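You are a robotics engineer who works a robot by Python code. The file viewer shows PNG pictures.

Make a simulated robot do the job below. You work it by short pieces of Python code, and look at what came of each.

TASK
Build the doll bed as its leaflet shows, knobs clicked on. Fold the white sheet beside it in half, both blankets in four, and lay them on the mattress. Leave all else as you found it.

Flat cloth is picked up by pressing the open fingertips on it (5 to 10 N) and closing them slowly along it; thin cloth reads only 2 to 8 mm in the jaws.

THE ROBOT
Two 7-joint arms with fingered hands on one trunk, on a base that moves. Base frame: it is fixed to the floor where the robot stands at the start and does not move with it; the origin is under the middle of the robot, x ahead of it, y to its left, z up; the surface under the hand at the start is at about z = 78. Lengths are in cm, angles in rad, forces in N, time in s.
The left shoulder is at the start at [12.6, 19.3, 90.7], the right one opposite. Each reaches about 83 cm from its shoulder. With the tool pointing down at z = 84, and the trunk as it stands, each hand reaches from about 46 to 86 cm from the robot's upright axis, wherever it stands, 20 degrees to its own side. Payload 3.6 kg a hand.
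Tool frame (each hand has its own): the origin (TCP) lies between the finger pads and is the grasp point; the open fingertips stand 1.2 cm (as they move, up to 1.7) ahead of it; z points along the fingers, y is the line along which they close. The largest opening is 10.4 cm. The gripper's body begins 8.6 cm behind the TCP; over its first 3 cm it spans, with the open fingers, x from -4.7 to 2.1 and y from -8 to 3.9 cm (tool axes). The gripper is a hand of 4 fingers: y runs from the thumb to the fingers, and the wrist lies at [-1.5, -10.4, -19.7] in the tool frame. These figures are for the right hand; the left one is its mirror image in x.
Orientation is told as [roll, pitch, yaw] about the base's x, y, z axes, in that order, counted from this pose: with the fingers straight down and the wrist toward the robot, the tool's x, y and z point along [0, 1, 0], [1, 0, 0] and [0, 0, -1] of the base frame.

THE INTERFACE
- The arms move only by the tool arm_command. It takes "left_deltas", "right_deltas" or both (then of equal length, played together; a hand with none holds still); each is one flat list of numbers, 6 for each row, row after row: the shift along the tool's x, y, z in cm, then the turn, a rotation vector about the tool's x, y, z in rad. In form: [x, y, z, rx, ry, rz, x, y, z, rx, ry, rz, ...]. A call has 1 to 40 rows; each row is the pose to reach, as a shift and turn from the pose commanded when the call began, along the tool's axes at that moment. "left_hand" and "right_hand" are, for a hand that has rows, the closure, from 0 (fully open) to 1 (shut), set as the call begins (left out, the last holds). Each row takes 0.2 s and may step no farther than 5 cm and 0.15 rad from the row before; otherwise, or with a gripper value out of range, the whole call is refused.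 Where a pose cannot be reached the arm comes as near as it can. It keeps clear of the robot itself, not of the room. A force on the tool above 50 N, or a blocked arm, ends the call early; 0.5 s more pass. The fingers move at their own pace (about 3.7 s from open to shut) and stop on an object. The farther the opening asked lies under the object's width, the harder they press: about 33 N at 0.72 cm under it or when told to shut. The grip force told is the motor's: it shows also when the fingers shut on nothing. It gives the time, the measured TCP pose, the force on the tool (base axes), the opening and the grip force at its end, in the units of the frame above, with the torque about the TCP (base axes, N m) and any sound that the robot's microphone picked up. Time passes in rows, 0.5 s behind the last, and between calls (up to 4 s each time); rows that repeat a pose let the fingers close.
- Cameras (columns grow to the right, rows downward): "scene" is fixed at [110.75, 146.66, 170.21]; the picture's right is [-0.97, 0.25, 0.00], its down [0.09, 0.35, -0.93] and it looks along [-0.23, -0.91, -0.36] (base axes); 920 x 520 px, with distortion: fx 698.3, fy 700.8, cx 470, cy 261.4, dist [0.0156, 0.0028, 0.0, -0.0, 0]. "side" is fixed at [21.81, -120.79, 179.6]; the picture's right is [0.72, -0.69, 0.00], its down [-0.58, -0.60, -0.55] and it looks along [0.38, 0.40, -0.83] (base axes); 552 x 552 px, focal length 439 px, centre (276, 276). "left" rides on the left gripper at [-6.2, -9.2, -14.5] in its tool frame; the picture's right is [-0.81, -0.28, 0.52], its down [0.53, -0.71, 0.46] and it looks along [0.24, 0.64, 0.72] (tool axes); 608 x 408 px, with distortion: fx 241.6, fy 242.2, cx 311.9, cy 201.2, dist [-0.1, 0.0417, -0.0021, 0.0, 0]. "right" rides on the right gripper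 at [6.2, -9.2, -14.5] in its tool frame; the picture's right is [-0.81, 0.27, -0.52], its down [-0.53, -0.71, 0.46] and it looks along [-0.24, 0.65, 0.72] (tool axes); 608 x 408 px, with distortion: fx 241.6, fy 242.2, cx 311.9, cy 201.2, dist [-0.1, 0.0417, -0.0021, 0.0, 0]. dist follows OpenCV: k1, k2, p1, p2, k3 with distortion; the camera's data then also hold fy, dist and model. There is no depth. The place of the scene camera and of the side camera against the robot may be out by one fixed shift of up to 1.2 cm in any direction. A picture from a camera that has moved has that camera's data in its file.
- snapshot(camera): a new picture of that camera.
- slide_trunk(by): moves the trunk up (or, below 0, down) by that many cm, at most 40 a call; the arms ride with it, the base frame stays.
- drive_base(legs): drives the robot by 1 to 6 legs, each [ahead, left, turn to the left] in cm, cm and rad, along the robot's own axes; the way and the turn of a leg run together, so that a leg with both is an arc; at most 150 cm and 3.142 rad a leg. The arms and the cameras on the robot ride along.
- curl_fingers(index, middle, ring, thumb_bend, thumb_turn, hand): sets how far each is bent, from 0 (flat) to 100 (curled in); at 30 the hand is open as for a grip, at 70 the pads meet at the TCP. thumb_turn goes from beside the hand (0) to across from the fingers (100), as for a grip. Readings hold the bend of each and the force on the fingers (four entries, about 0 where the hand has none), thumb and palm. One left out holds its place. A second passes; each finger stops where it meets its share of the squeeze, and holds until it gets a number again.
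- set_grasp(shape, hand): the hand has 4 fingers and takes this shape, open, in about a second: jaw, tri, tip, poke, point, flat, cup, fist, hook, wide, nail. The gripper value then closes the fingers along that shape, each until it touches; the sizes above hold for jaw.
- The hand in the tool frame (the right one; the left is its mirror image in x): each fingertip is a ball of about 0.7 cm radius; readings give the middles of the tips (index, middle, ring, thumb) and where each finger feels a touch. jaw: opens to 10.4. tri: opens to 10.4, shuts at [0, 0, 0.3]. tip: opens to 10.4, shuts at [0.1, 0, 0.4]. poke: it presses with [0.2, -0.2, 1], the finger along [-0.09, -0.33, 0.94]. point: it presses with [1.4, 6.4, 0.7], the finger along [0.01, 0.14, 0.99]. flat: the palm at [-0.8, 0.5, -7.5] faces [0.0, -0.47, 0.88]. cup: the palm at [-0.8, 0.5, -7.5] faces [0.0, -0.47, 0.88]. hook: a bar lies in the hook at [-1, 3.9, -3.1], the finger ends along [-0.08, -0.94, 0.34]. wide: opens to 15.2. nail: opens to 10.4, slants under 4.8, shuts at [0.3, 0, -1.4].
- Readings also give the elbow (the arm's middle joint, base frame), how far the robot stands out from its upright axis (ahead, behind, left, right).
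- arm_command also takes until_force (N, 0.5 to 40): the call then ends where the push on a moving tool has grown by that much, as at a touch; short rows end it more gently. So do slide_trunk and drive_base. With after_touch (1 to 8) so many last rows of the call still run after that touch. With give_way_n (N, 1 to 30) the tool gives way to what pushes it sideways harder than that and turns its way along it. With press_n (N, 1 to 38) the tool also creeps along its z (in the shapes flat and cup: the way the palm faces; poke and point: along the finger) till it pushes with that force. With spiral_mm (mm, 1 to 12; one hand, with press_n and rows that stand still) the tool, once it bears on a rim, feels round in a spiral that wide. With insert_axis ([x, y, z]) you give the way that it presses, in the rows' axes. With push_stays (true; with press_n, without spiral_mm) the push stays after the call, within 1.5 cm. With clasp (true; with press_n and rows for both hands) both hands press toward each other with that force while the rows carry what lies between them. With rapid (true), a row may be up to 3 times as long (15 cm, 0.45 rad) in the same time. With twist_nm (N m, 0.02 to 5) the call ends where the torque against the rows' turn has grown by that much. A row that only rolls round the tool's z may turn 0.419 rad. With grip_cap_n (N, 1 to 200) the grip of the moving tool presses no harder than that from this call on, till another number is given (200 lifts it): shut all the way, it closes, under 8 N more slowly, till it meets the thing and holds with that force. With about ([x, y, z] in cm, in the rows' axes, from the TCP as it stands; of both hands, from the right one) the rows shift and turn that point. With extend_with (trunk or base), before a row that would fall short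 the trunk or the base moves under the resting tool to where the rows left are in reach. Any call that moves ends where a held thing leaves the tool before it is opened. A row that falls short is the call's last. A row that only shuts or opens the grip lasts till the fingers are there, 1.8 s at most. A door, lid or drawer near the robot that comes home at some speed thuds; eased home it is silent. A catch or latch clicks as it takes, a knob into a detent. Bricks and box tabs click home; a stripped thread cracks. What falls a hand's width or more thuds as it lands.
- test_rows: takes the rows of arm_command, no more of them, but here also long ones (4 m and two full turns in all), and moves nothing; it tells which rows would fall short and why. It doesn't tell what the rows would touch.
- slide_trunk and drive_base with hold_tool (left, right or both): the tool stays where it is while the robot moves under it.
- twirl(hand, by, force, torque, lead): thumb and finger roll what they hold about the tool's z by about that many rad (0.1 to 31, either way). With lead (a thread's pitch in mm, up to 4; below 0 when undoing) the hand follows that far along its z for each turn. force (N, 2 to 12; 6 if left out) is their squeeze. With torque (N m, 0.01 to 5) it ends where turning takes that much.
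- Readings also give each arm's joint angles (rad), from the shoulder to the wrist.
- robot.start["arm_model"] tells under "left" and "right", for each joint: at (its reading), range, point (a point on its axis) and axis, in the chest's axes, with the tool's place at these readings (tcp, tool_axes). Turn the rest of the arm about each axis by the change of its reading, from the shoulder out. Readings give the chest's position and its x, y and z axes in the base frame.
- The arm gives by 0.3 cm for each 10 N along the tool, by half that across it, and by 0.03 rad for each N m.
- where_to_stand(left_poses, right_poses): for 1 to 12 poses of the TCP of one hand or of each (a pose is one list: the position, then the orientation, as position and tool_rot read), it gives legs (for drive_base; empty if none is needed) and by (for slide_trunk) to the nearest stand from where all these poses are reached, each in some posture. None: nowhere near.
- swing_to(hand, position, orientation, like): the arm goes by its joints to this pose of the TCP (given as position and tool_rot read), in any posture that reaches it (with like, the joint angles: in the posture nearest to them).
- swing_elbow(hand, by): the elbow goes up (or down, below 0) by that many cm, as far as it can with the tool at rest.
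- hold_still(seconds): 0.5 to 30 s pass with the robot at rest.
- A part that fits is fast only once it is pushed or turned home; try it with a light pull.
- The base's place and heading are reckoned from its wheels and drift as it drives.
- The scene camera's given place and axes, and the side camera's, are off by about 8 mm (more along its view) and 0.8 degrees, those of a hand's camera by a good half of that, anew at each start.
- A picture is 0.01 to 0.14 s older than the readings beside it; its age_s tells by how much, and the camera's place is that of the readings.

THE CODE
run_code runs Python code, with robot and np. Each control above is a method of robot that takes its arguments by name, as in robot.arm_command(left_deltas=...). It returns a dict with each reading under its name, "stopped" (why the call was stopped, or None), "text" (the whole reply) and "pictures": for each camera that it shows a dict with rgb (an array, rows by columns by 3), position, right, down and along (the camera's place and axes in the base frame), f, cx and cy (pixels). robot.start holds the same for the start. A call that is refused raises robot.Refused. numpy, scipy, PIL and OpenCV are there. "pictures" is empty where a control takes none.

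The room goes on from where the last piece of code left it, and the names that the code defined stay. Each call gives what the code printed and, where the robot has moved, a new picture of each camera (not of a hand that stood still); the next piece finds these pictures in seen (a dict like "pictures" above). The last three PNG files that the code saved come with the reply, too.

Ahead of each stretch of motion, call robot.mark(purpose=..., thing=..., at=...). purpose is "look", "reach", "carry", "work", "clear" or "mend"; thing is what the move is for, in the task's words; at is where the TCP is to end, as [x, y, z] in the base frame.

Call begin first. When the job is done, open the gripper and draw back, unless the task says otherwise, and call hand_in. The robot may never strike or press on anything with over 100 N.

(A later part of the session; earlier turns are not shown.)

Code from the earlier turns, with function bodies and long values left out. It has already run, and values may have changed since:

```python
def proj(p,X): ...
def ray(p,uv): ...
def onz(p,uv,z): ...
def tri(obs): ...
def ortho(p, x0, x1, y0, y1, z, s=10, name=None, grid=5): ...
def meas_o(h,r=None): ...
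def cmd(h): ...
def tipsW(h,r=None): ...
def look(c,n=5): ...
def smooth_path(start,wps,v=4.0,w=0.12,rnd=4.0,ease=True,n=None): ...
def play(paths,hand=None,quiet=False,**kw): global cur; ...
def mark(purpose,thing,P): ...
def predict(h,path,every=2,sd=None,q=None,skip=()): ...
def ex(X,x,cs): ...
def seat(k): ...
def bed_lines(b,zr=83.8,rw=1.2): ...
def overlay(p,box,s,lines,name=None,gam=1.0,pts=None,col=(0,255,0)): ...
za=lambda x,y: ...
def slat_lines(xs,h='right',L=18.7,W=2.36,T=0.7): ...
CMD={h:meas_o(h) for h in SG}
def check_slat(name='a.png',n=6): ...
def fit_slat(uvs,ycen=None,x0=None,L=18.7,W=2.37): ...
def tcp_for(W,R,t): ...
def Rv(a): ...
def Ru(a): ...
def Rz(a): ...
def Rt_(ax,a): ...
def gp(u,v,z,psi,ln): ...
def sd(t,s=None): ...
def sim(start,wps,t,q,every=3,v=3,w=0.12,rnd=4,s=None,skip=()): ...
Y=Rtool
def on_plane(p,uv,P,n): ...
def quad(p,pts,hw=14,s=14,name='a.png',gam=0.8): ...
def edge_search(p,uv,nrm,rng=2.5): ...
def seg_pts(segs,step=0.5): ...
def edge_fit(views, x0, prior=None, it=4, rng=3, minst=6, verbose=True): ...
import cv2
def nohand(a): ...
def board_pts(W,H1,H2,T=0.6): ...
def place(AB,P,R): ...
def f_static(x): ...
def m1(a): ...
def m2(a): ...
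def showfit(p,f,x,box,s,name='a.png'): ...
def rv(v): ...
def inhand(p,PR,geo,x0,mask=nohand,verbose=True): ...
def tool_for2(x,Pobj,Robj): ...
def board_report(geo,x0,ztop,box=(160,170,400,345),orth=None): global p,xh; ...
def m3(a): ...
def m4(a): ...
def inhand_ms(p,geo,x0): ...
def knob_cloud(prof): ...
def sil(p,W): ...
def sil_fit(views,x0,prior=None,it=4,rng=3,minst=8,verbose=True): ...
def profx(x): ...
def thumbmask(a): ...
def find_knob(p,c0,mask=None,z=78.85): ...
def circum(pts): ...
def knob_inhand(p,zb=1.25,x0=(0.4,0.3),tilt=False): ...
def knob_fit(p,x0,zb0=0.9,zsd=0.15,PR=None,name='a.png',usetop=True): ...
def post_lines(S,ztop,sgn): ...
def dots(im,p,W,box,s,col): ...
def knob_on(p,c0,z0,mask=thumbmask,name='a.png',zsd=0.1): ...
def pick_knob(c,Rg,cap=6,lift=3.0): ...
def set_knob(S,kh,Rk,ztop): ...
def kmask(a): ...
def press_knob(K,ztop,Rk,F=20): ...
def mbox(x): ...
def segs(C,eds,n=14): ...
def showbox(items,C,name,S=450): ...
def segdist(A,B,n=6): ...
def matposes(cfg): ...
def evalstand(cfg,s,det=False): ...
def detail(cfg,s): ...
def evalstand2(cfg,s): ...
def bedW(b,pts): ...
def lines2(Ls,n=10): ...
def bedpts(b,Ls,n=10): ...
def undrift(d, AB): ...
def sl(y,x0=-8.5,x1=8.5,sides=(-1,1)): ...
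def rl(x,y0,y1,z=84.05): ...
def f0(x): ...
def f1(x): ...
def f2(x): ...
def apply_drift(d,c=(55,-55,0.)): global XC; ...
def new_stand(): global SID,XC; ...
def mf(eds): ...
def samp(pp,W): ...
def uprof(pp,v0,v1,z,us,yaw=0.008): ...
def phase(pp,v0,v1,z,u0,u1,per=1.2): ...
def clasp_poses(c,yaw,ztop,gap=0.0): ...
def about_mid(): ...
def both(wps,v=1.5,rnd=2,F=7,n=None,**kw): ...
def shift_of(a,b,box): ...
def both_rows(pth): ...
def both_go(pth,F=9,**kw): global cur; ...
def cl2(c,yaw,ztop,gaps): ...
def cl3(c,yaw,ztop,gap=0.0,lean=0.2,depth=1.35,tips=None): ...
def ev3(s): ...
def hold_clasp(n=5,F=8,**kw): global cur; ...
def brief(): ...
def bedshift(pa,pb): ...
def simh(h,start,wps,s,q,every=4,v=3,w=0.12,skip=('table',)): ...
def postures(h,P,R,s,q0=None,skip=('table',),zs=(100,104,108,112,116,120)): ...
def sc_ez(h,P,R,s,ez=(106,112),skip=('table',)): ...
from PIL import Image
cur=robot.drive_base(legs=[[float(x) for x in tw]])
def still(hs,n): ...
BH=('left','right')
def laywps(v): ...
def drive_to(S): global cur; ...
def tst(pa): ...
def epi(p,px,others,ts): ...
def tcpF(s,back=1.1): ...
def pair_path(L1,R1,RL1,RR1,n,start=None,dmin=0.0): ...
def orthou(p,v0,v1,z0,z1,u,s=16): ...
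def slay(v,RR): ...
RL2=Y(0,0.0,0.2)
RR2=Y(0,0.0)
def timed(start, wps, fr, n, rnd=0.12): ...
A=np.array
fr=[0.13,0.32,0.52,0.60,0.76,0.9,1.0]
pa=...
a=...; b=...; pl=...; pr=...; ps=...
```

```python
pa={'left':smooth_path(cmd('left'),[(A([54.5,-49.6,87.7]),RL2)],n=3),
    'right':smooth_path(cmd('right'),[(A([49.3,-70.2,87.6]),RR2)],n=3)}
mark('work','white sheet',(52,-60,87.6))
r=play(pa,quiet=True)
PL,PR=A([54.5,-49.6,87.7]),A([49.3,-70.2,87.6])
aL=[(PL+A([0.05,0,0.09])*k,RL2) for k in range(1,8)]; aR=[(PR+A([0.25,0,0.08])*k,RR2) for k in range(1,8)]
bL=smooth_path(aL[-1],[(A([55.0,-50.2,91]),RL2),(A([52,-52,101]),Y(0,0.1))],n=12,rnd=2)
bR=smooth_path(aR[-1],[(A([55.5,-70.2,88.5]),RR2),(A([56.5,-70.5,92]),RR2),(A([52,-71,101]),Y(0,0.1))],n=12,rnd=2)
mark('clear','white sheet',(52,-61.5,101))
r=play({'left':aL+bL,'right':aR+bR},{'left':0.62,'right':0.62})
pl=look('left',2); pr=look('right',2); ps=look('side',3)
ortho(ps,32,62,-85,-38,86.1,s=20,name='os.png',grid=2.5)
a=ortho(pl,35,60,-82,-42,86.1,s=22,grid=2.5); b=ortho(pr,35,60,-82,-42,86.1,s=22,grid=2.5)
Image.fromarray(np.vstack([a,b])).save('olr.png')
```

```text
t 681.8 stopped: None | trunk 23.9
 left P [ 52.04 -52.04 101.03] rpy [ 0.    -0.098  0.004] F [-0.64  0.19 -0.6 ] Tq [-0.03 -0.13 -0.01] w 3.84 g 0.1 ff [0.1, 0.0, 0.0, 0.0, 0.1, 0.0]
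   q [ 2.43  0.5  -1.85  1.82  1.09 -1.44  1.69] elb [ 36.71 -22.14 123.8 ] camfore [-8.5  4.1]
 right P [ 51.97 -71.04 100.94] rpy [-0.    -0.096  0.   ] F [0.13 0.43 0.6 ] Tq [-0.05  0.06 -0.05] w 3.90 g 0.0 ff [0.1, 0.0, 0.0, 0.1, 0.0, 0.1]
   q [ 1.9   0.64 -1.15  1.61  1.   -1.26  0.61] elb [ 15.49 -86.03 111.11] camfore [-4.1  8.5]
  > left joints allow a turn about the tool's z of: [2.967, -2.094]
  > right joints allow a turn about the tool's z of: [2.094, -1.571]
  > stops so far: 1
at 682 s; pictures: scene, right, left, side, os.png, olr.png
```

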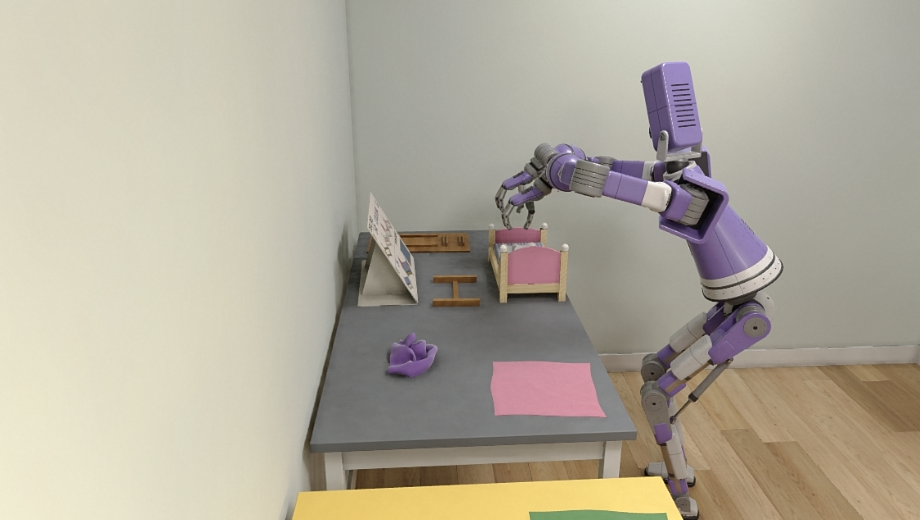

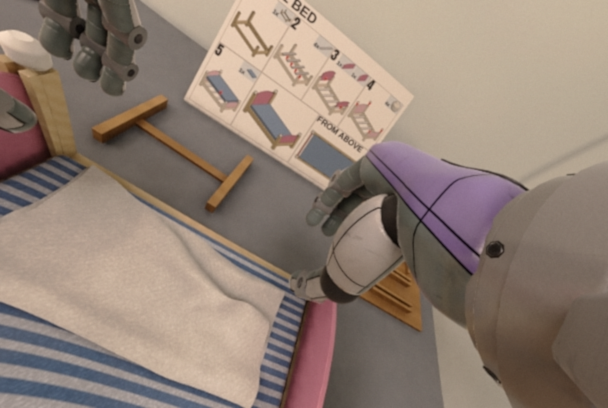

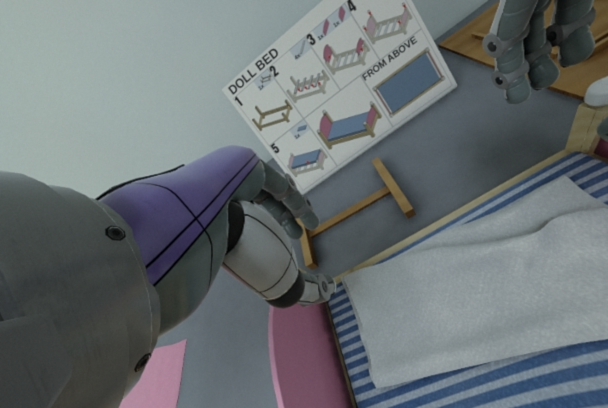

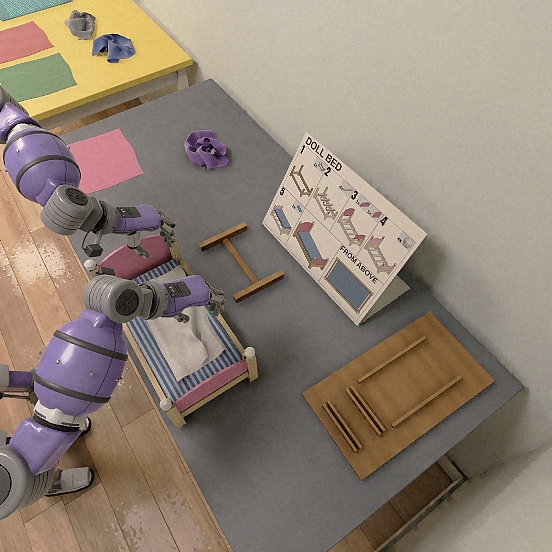

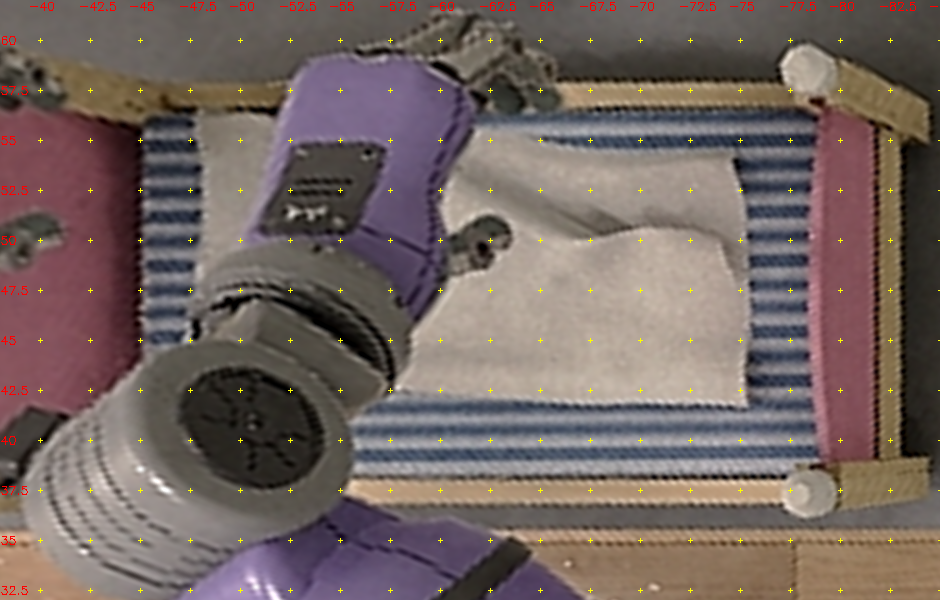

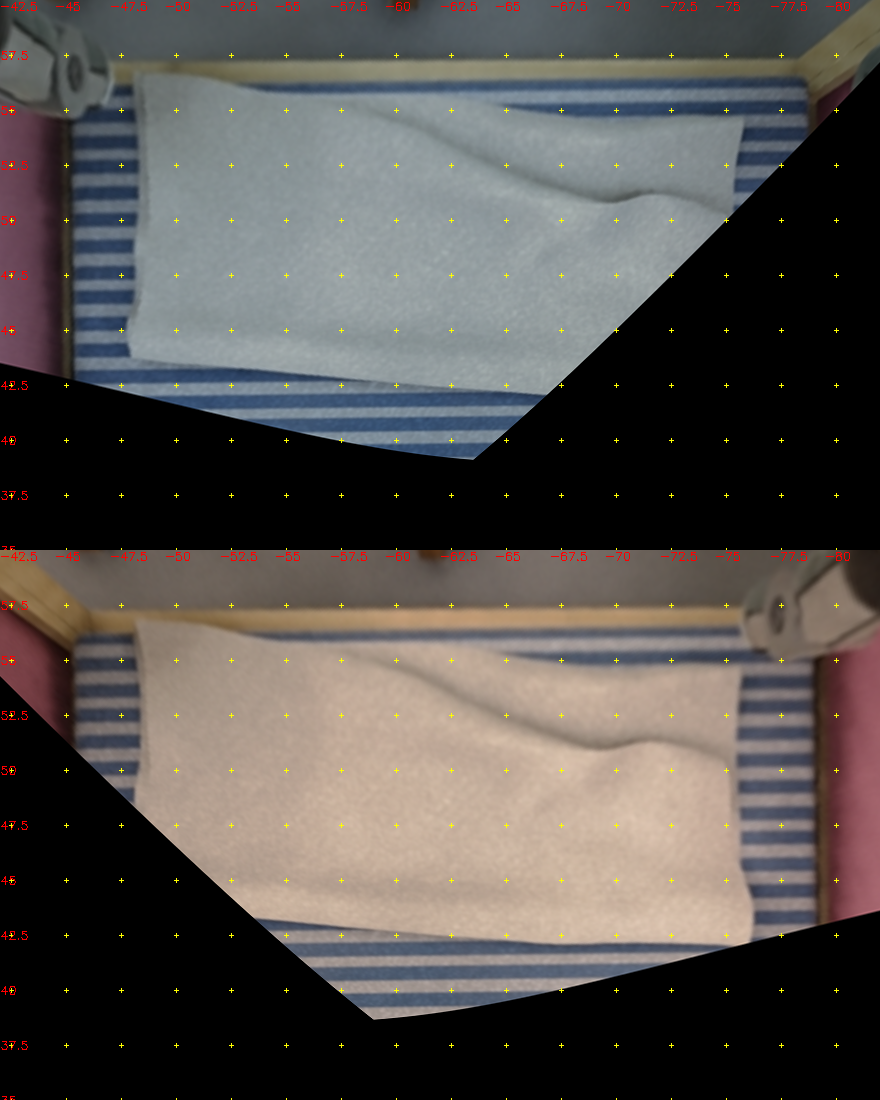

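```python
pl=look('left',6); pr=look('right',6); ps=look('side',8); pc=look('scene',6)
def enh(p,box,s,name,step=20,lo=2,hi=99):
    x0,y0,x1,y1=box; im=p['rgb'][y0:y1,x0:x1].astype(np.float32); g=im.mean(2); a,b=np.percentile(g,[lo,hi])
    im=np.clip((im-a)/(b-a),0,1)*255; im=cv2.resize(im,None,fx=s,fy=s,interpolation=cv2.INTER_CUBIC).clip(0,255).astype(np.uint8).copy()
    for x in range((x0//step+1)*step,x1,step): cv2.putText(im,str(x),(int((x-x0+.5)*s)-12,12),0,.4,(255,0,0),1); cv2.line(im,(int((x-x0+.5)*s),14),(int((x-x0+.5)*s),20),(255,0,0))
    for y in range((y0//step+1)*step,y1,step): cv2.putText(im,str(y),(8,int((y-y0+.5)*s)+4),0,.4,(255,0,0),1); cv2.line(im,(0,int((y-y0+.5)*s)),(6,int((y-y0+.5)*s)),(255,0,0))
    if name: Image.fromarray(im).save(name)
    return im
enh(pr,(140,210,310,408),5.5,'zr.png',lo=25)
enh(pl,(440,160,608,290),6,'zl.png',lo=25)
enh(ps,(170,315,240,390),13,'zs.png',step=10,lo=10)
```

```text
at 682 s; pictures: zr.png, zl.png, zs.png
```

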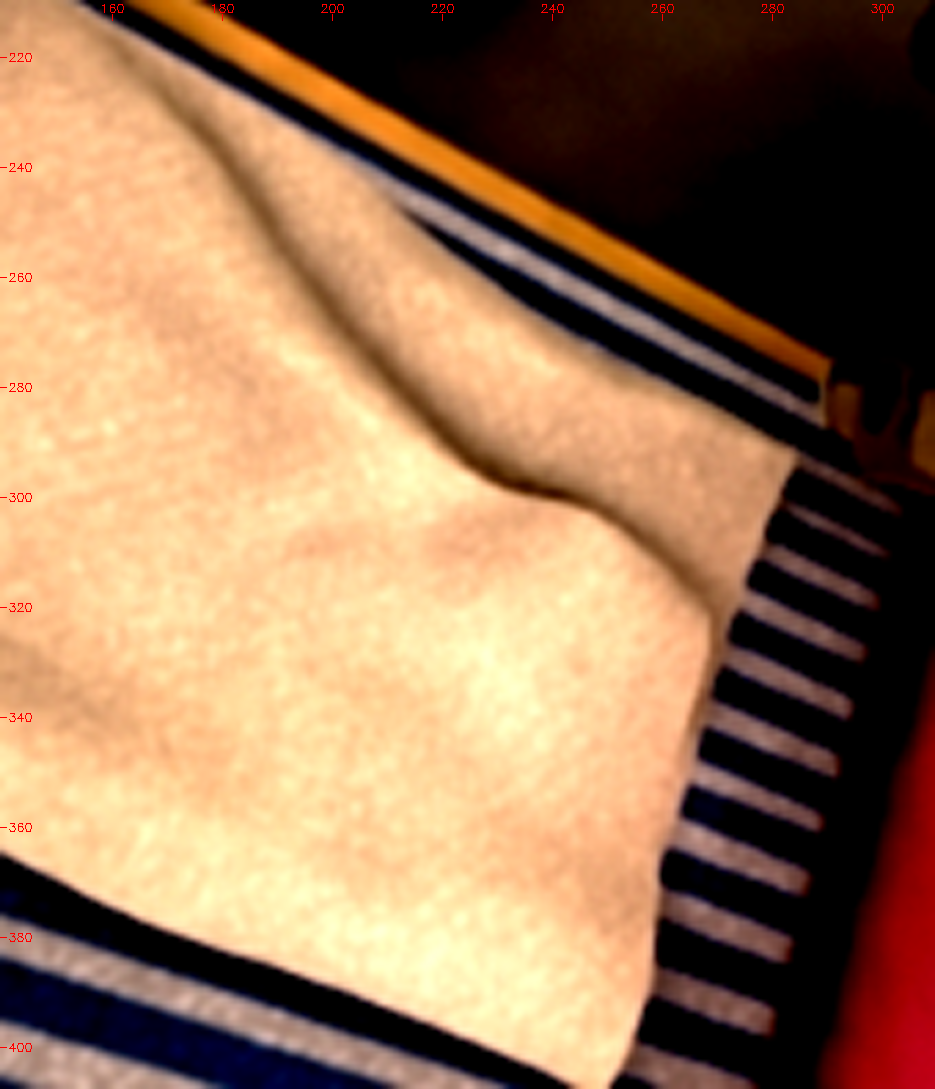

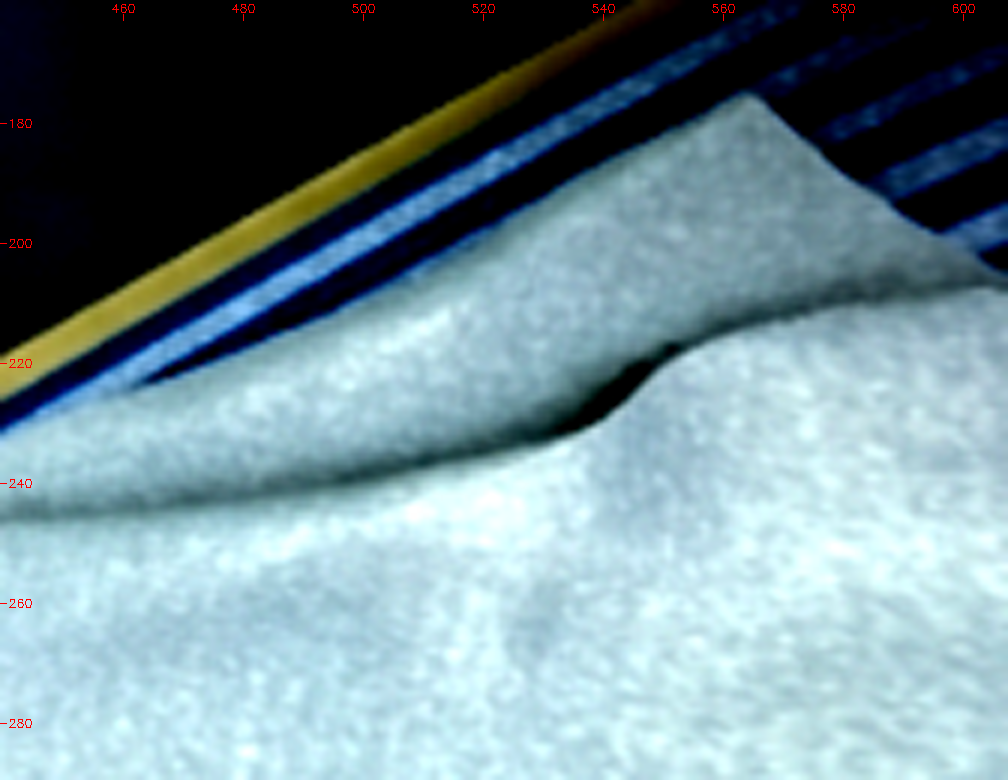

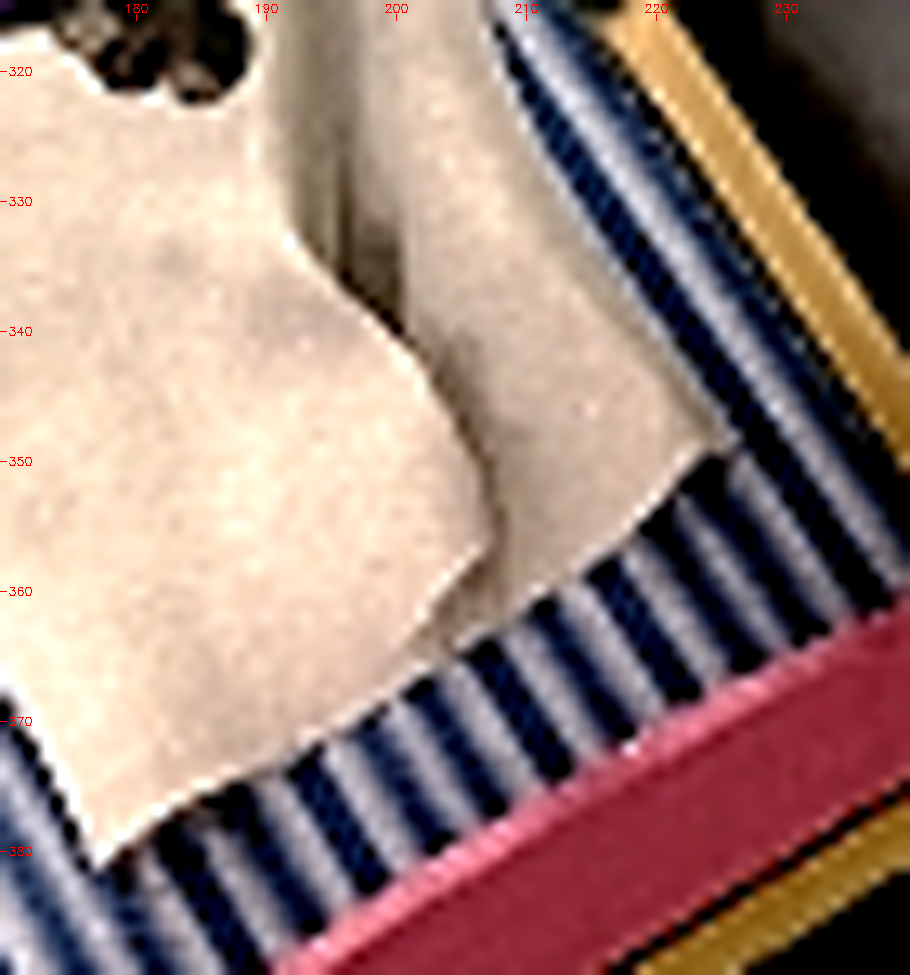

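```python
for px in [(196,316),(196,326),(196.3,335),(200.5,333),(200.8,340),(191,330),(207,355),(225,348)]:
    print(px,onz(ps,[px],86.2)[0],onz(ps,[px],87.2)[0])
for px in [(172,230),(188,250),(205,276),(226,296),(245,301),(268,322)]:
    print('r',px,onz(pr,[px],86.2)[0],onz(pr,[px],87.2)[0])
print(tri([(pr,(233,299.5)),(pl,(535,231.5))]),tri([(pr,(269,323)),(ps,(207,355.5))]))
ps2=dict(ps); 
im=ortho(ps,40,58,-78,-54,86.2,s=40,grid=2); g=im.astype(float); Image.fromarray(np.clip((g-60)*1.9,0,255).astype(np.uint8)).save('os.png')
im=ortho(pr,40,58,-78,-54,86.2,s=40,grid=2); g=im.astype(float); Image.fromarray(np.clip((g-110)*2.2,0,255).astype(np.uint8)).save('or.png')
```

```text
(196, 316) [ 52.78 -63.5   86.2 ] [ 52.66 -64.06  87.2 ]
(196, 326) [ 51.52 -65.85  86.2 ] [ 51.41 -66.38  87.2 ]
(196.3, 335) [ 50.47 -67.95  86.2 ] [ 50.37 -68.46  87.2 ]
(200.5, 333) [ 51.53 -68.05  86.2 ] [ 51.42 -68.56  87.2 ]
(200.8, 340) [ 50.73 -69.66  86.2 ] [ 50.63 -70.15  87.2 ]
(191, 330) [ 50.05 -66.12  86.2 ] [ 49.96 -66.65  87.2 ]
(207, 355) [ 50.11 -73.71  86.2 ] [ 50.02 -74.16  87.2 ]
(225, 348) [ 54.36 -74.52  86.2 ] [ 54.22 -74.95  87.2 ]
r (172, 230) [ 54.68 -59.71  86.2 ] [ 54.21 -59.87  87.2 ]
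r (188, 250) [ 53.51 -62.53  86.2 ] [ 53.08 -62.59  87.2 ]
r (205, 276) [ 51.77 -65.73  86.2 ] [ 51.4  -65.69  87.2 ]
r (226, 296) [ 50.84 -68.92  86.2 ] [ 50.51 -68.77  87.2 ]
r (245, 301) [ 51.31 -71.21  86.2 ] [ 50.96 -70.98  87.2 ]
r (268, 322) [ 50.29 -74.81  86.2 ] [ 49.97 -74.46  87.2 ]
(array([ 51.31, -70.11,  84.67]), [array([-0.2,  0.3]), array([-0.3, -0.4])]) (array([ 49.86, -74.46,  87.59]), [array([ 0.1, -0.6]), array([-0.2,  0.2])])
at 682 s; pictures: os.png, or.png
```

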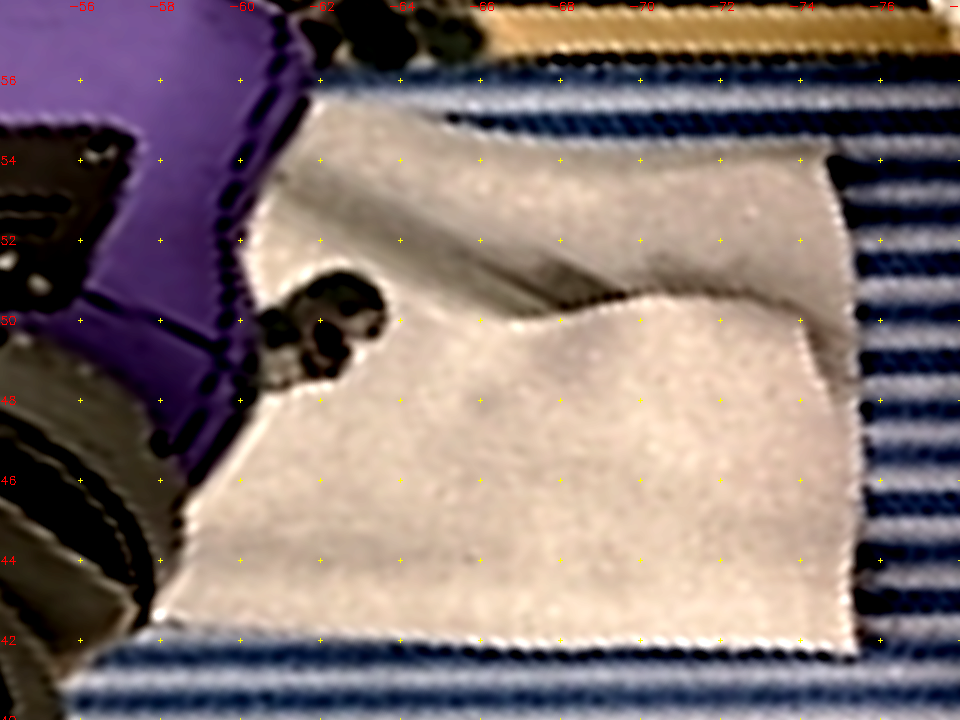

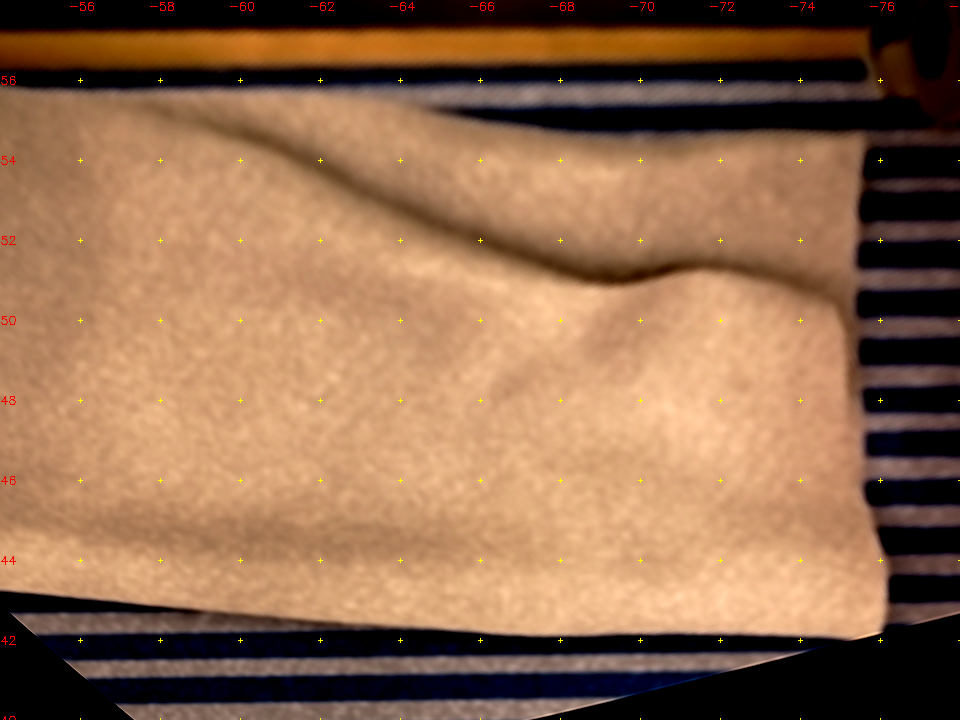

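```python
for h in BH: CMD[h]=meas_o(h)
def tipgap(c): return 11.55-9.8*c   # distance between the middles of the tips
def smooth_stroke(h,thumb,v,c0,c1,press=4,R=None,z0=88.6):
    R=Y(0) if R is None else R; y=R[:,1]
    T=np.array([thumb,v,z0])+y*tipgap(c0)/2
    p=smooth_path(cmd(h),[(T+[0,0,2.0],R),(T,R)],v=2.5,rnd=2)
    play({h:p},{h:c0},quiet=True)
    play({h:[cmd(h)]*3+[cmd(h)]*5},press_n=press,quiet=True); print('pressed',np.round(tipsW(h),1).tolist(),cur[h+'_force'])
    P,R=cmd(h); n=int(np.ceil((c0-c1)*3.7/0.2)); d=(tipgap(c1)-tipgap(c0))/2
    play({h:[(P+y*d*k/n,R) for k in range(1,n+1)]},{h:c1},press_n=press,quiet=True); print('opened',np.round(tipsW(h),1).tolist(),cur[h+'_force'],cur['stopped'])
mark('mend','white sheet',(47.7,-64.2,87.2))
smooth_stroke('right',44.2,-64.2,0.5,0.14)
pl=look('left',2); pr=look('right',2); ps=look('side',3)
a=ortho(pl,38,58,-80,-52,86.2,s=28,grid=2); b=ortho(pr,38,58,-80,-52,86.2,s=28,grid=2)
Image.fromarray(np.vstack([a,b])).save('olr.png'); enh(ps,(160,300,250,390),10,'zs.png',step=10,lo=5)
```

```text
pressed [[50.9, -63.6, 87.6], [50.9, -65.2, 87.6], [50.9, -67.0, 88.0], [44.3, -64.2, 87.7]] [0.1, 0.1, 1.2]
opened [[54.5, -63.5, 87.1], [54.4, -65.2, 87.0], [54.5, -66.9, 87.4], [44.0, -64.1, 87.1]] [-0.2, 0.1, 1.7] None
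at 688 s; pictures: scene, right, side, olr.png, zs.png
```

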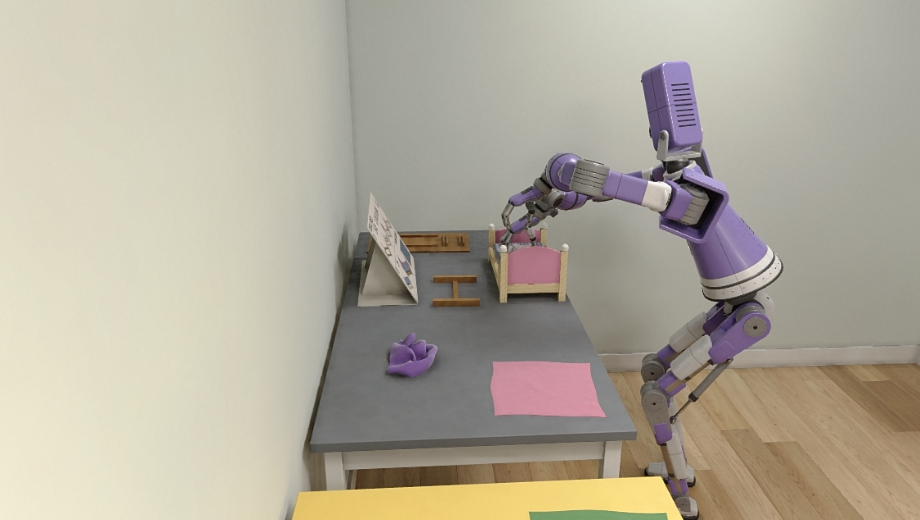

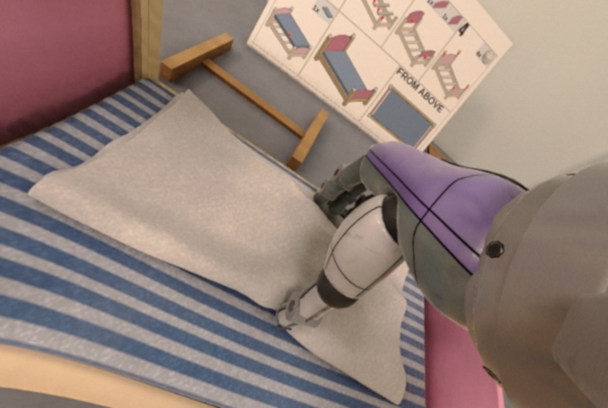

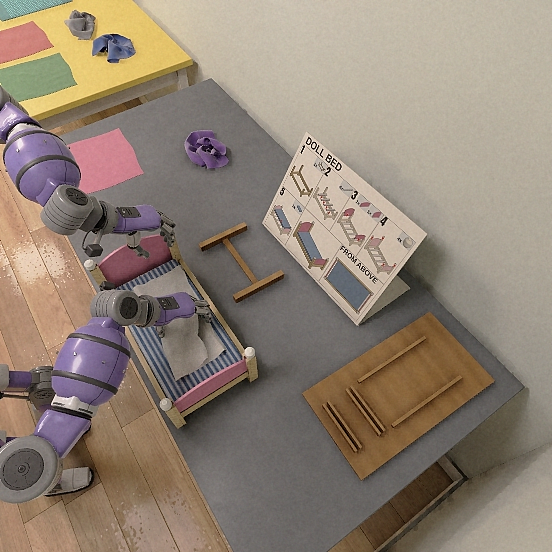

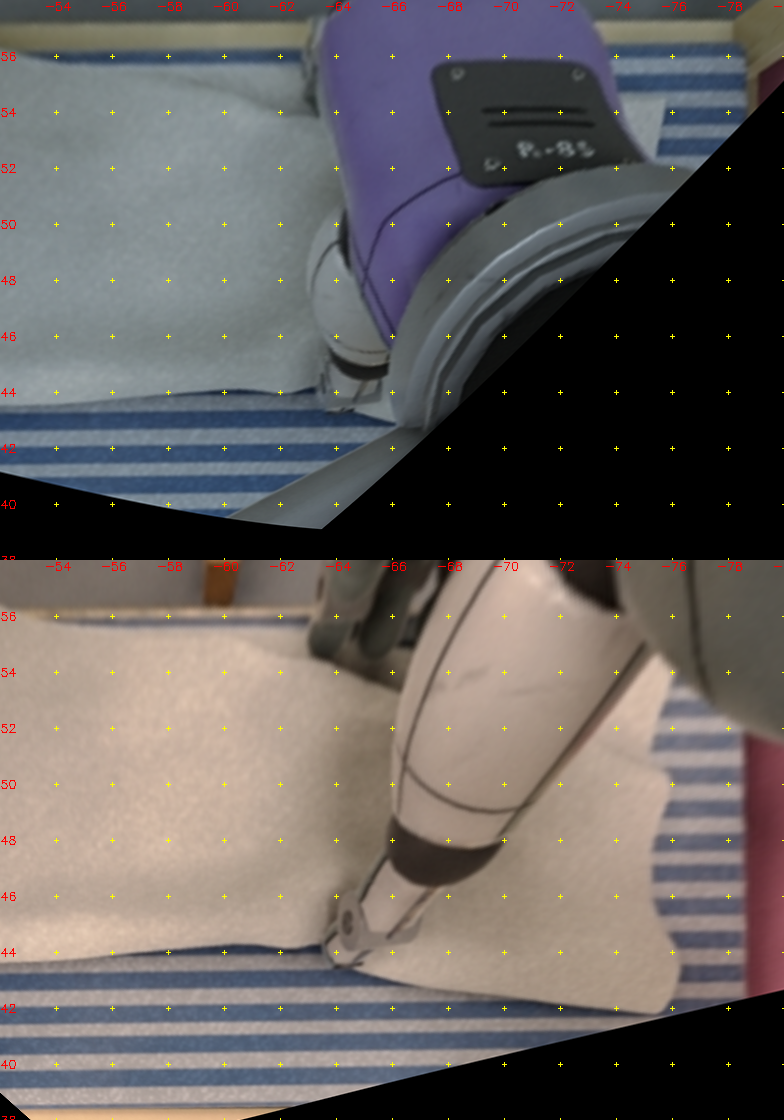

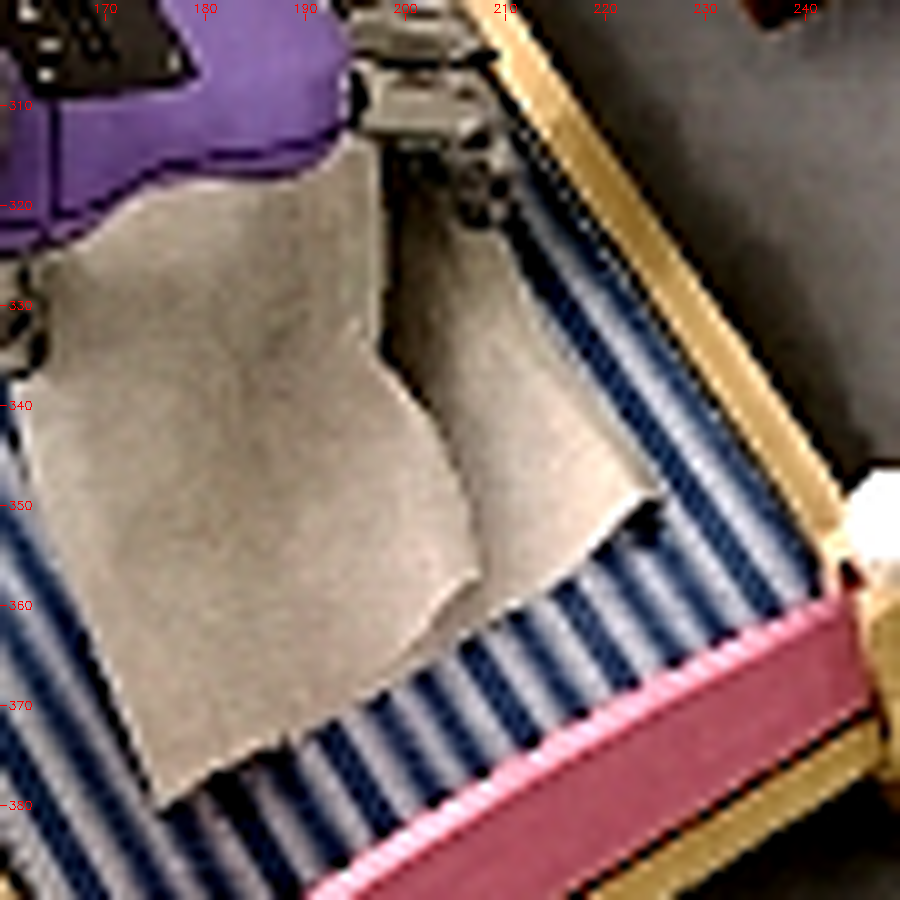

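```python
CMD['right']=meas_o('right'); P,R=cmd('right'); R=Y(0)
c0=0.52; T=A([45.8+tipgap(c0)/2,-72.8,87.3])
p=smooth_path((P,R),[(P+[0,0,2.6],R),(T+[0,0,2.8],R),(T,R)],v=1.6,rnd=2)
play({'right':p},{'right':c0},quiet=True)
play({'right':[cmd('right')]*4},press_n=4,quiet=True); print('pressed',np.round(tipsW('right'),1).tolist(),cur['right_force'])
ps=look('side',3); pr=look('right',2)
enh(ps,(160,300,250,390),10,'zs.png',step=10,lo=5)
```

```text
pressed [[52.3, -72.2, 86.6], [52.3, -74.0, 86.7], [52.3, -75.7, 86.9], [45.8, -72.8, 86.8]] [0.3, 0.4, 2.0]
at 692 s; pictures: scene, right, side, zs.png
```

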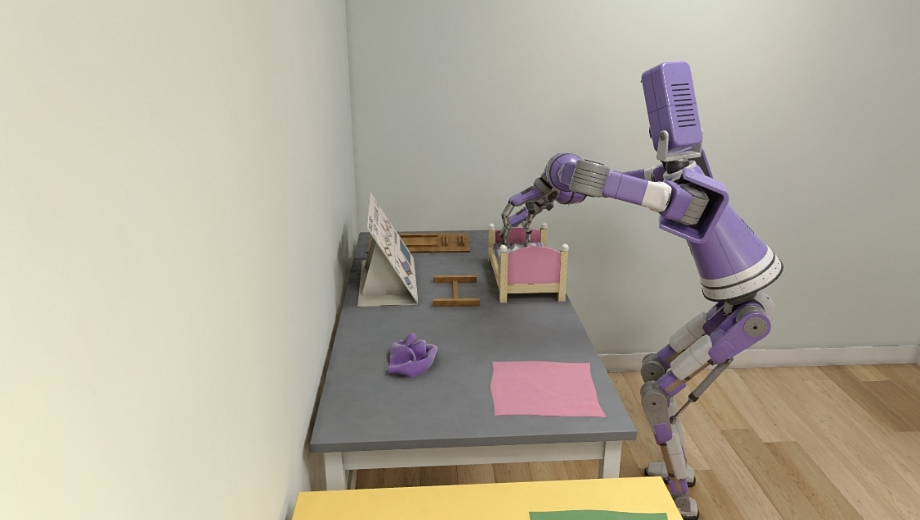

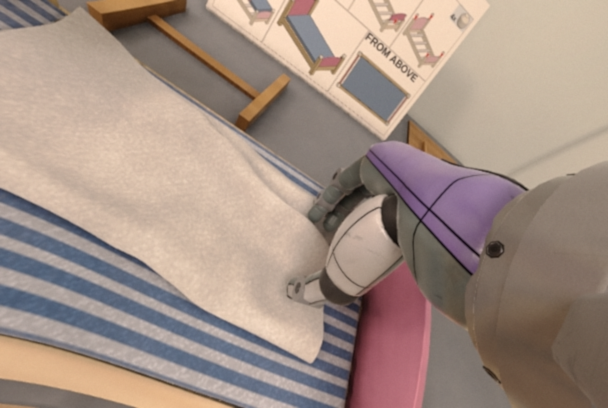

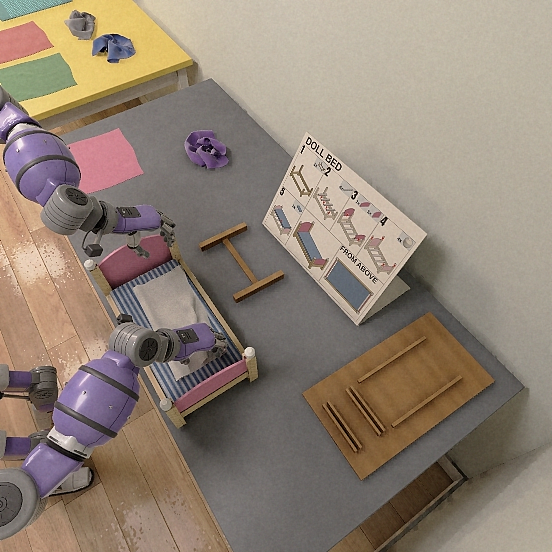

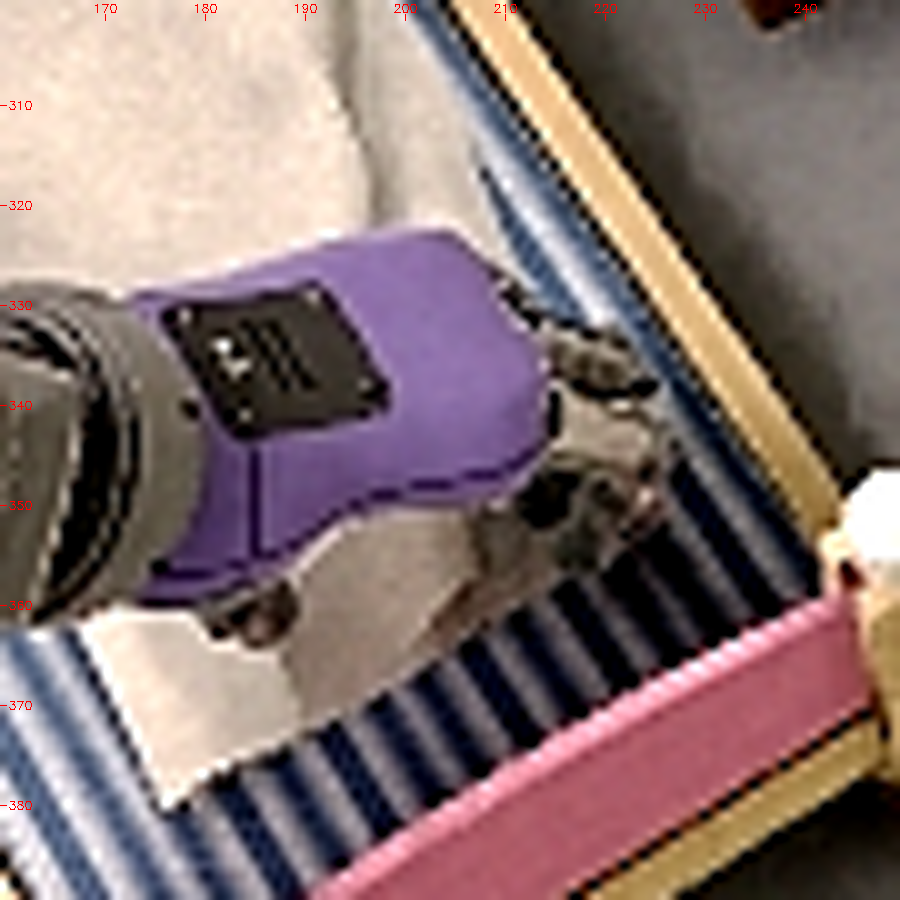

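```python
P,R=cmd('right'); n=10
r=play({'right':[(P+A([-2.6*k/n,0,0]),R) for k in range(1,n+1)]},{'right':0.0},press_n=3.5)
print(np.round(tipsW('right'),1).tolist())
pl=look('left',2); pr=look('right',2); ps=look('side',3)
enh(ps,(140,300,250,400),9,'zs.png',step=10,lo=5)
enh(pr,(180,150,440,408),4,'zr.png',lo=5)
enh(pl,(420,130,608,330),5,'zl.png',lo=5)
```

```text
t 694.0 stopped: None | trunk 24.0
 right P [ 46.55 -72.79  86.97] rpy [ 0.    -0.009 -0.002] F [1.92 0.03 4.3 ] Tq [-0.02 -0.2   0.02] w 10.32 g 0.0 ff [0.0, 0.0, 0.0, 0.0, 0.1, 0.0]
   q [ 1.63  0.77 -1.22  1.74  0.87 -1.11  0.67] elb [ 10.45 -87.99 105.3 ] camfore [-5.  8.]
  > right joints allow a turn about the tool's z of: [2.618, -1.92]
  > stops so far: 1
[[52.4, -72.2, 86.7], [52.5, -73.9, 86.7], [52.4, -75.6, 87.0], [40.6, -72.7, 86.7]]
at 694 s; pictures: scene, right, side, zs.png, zr.png, zl.png
```

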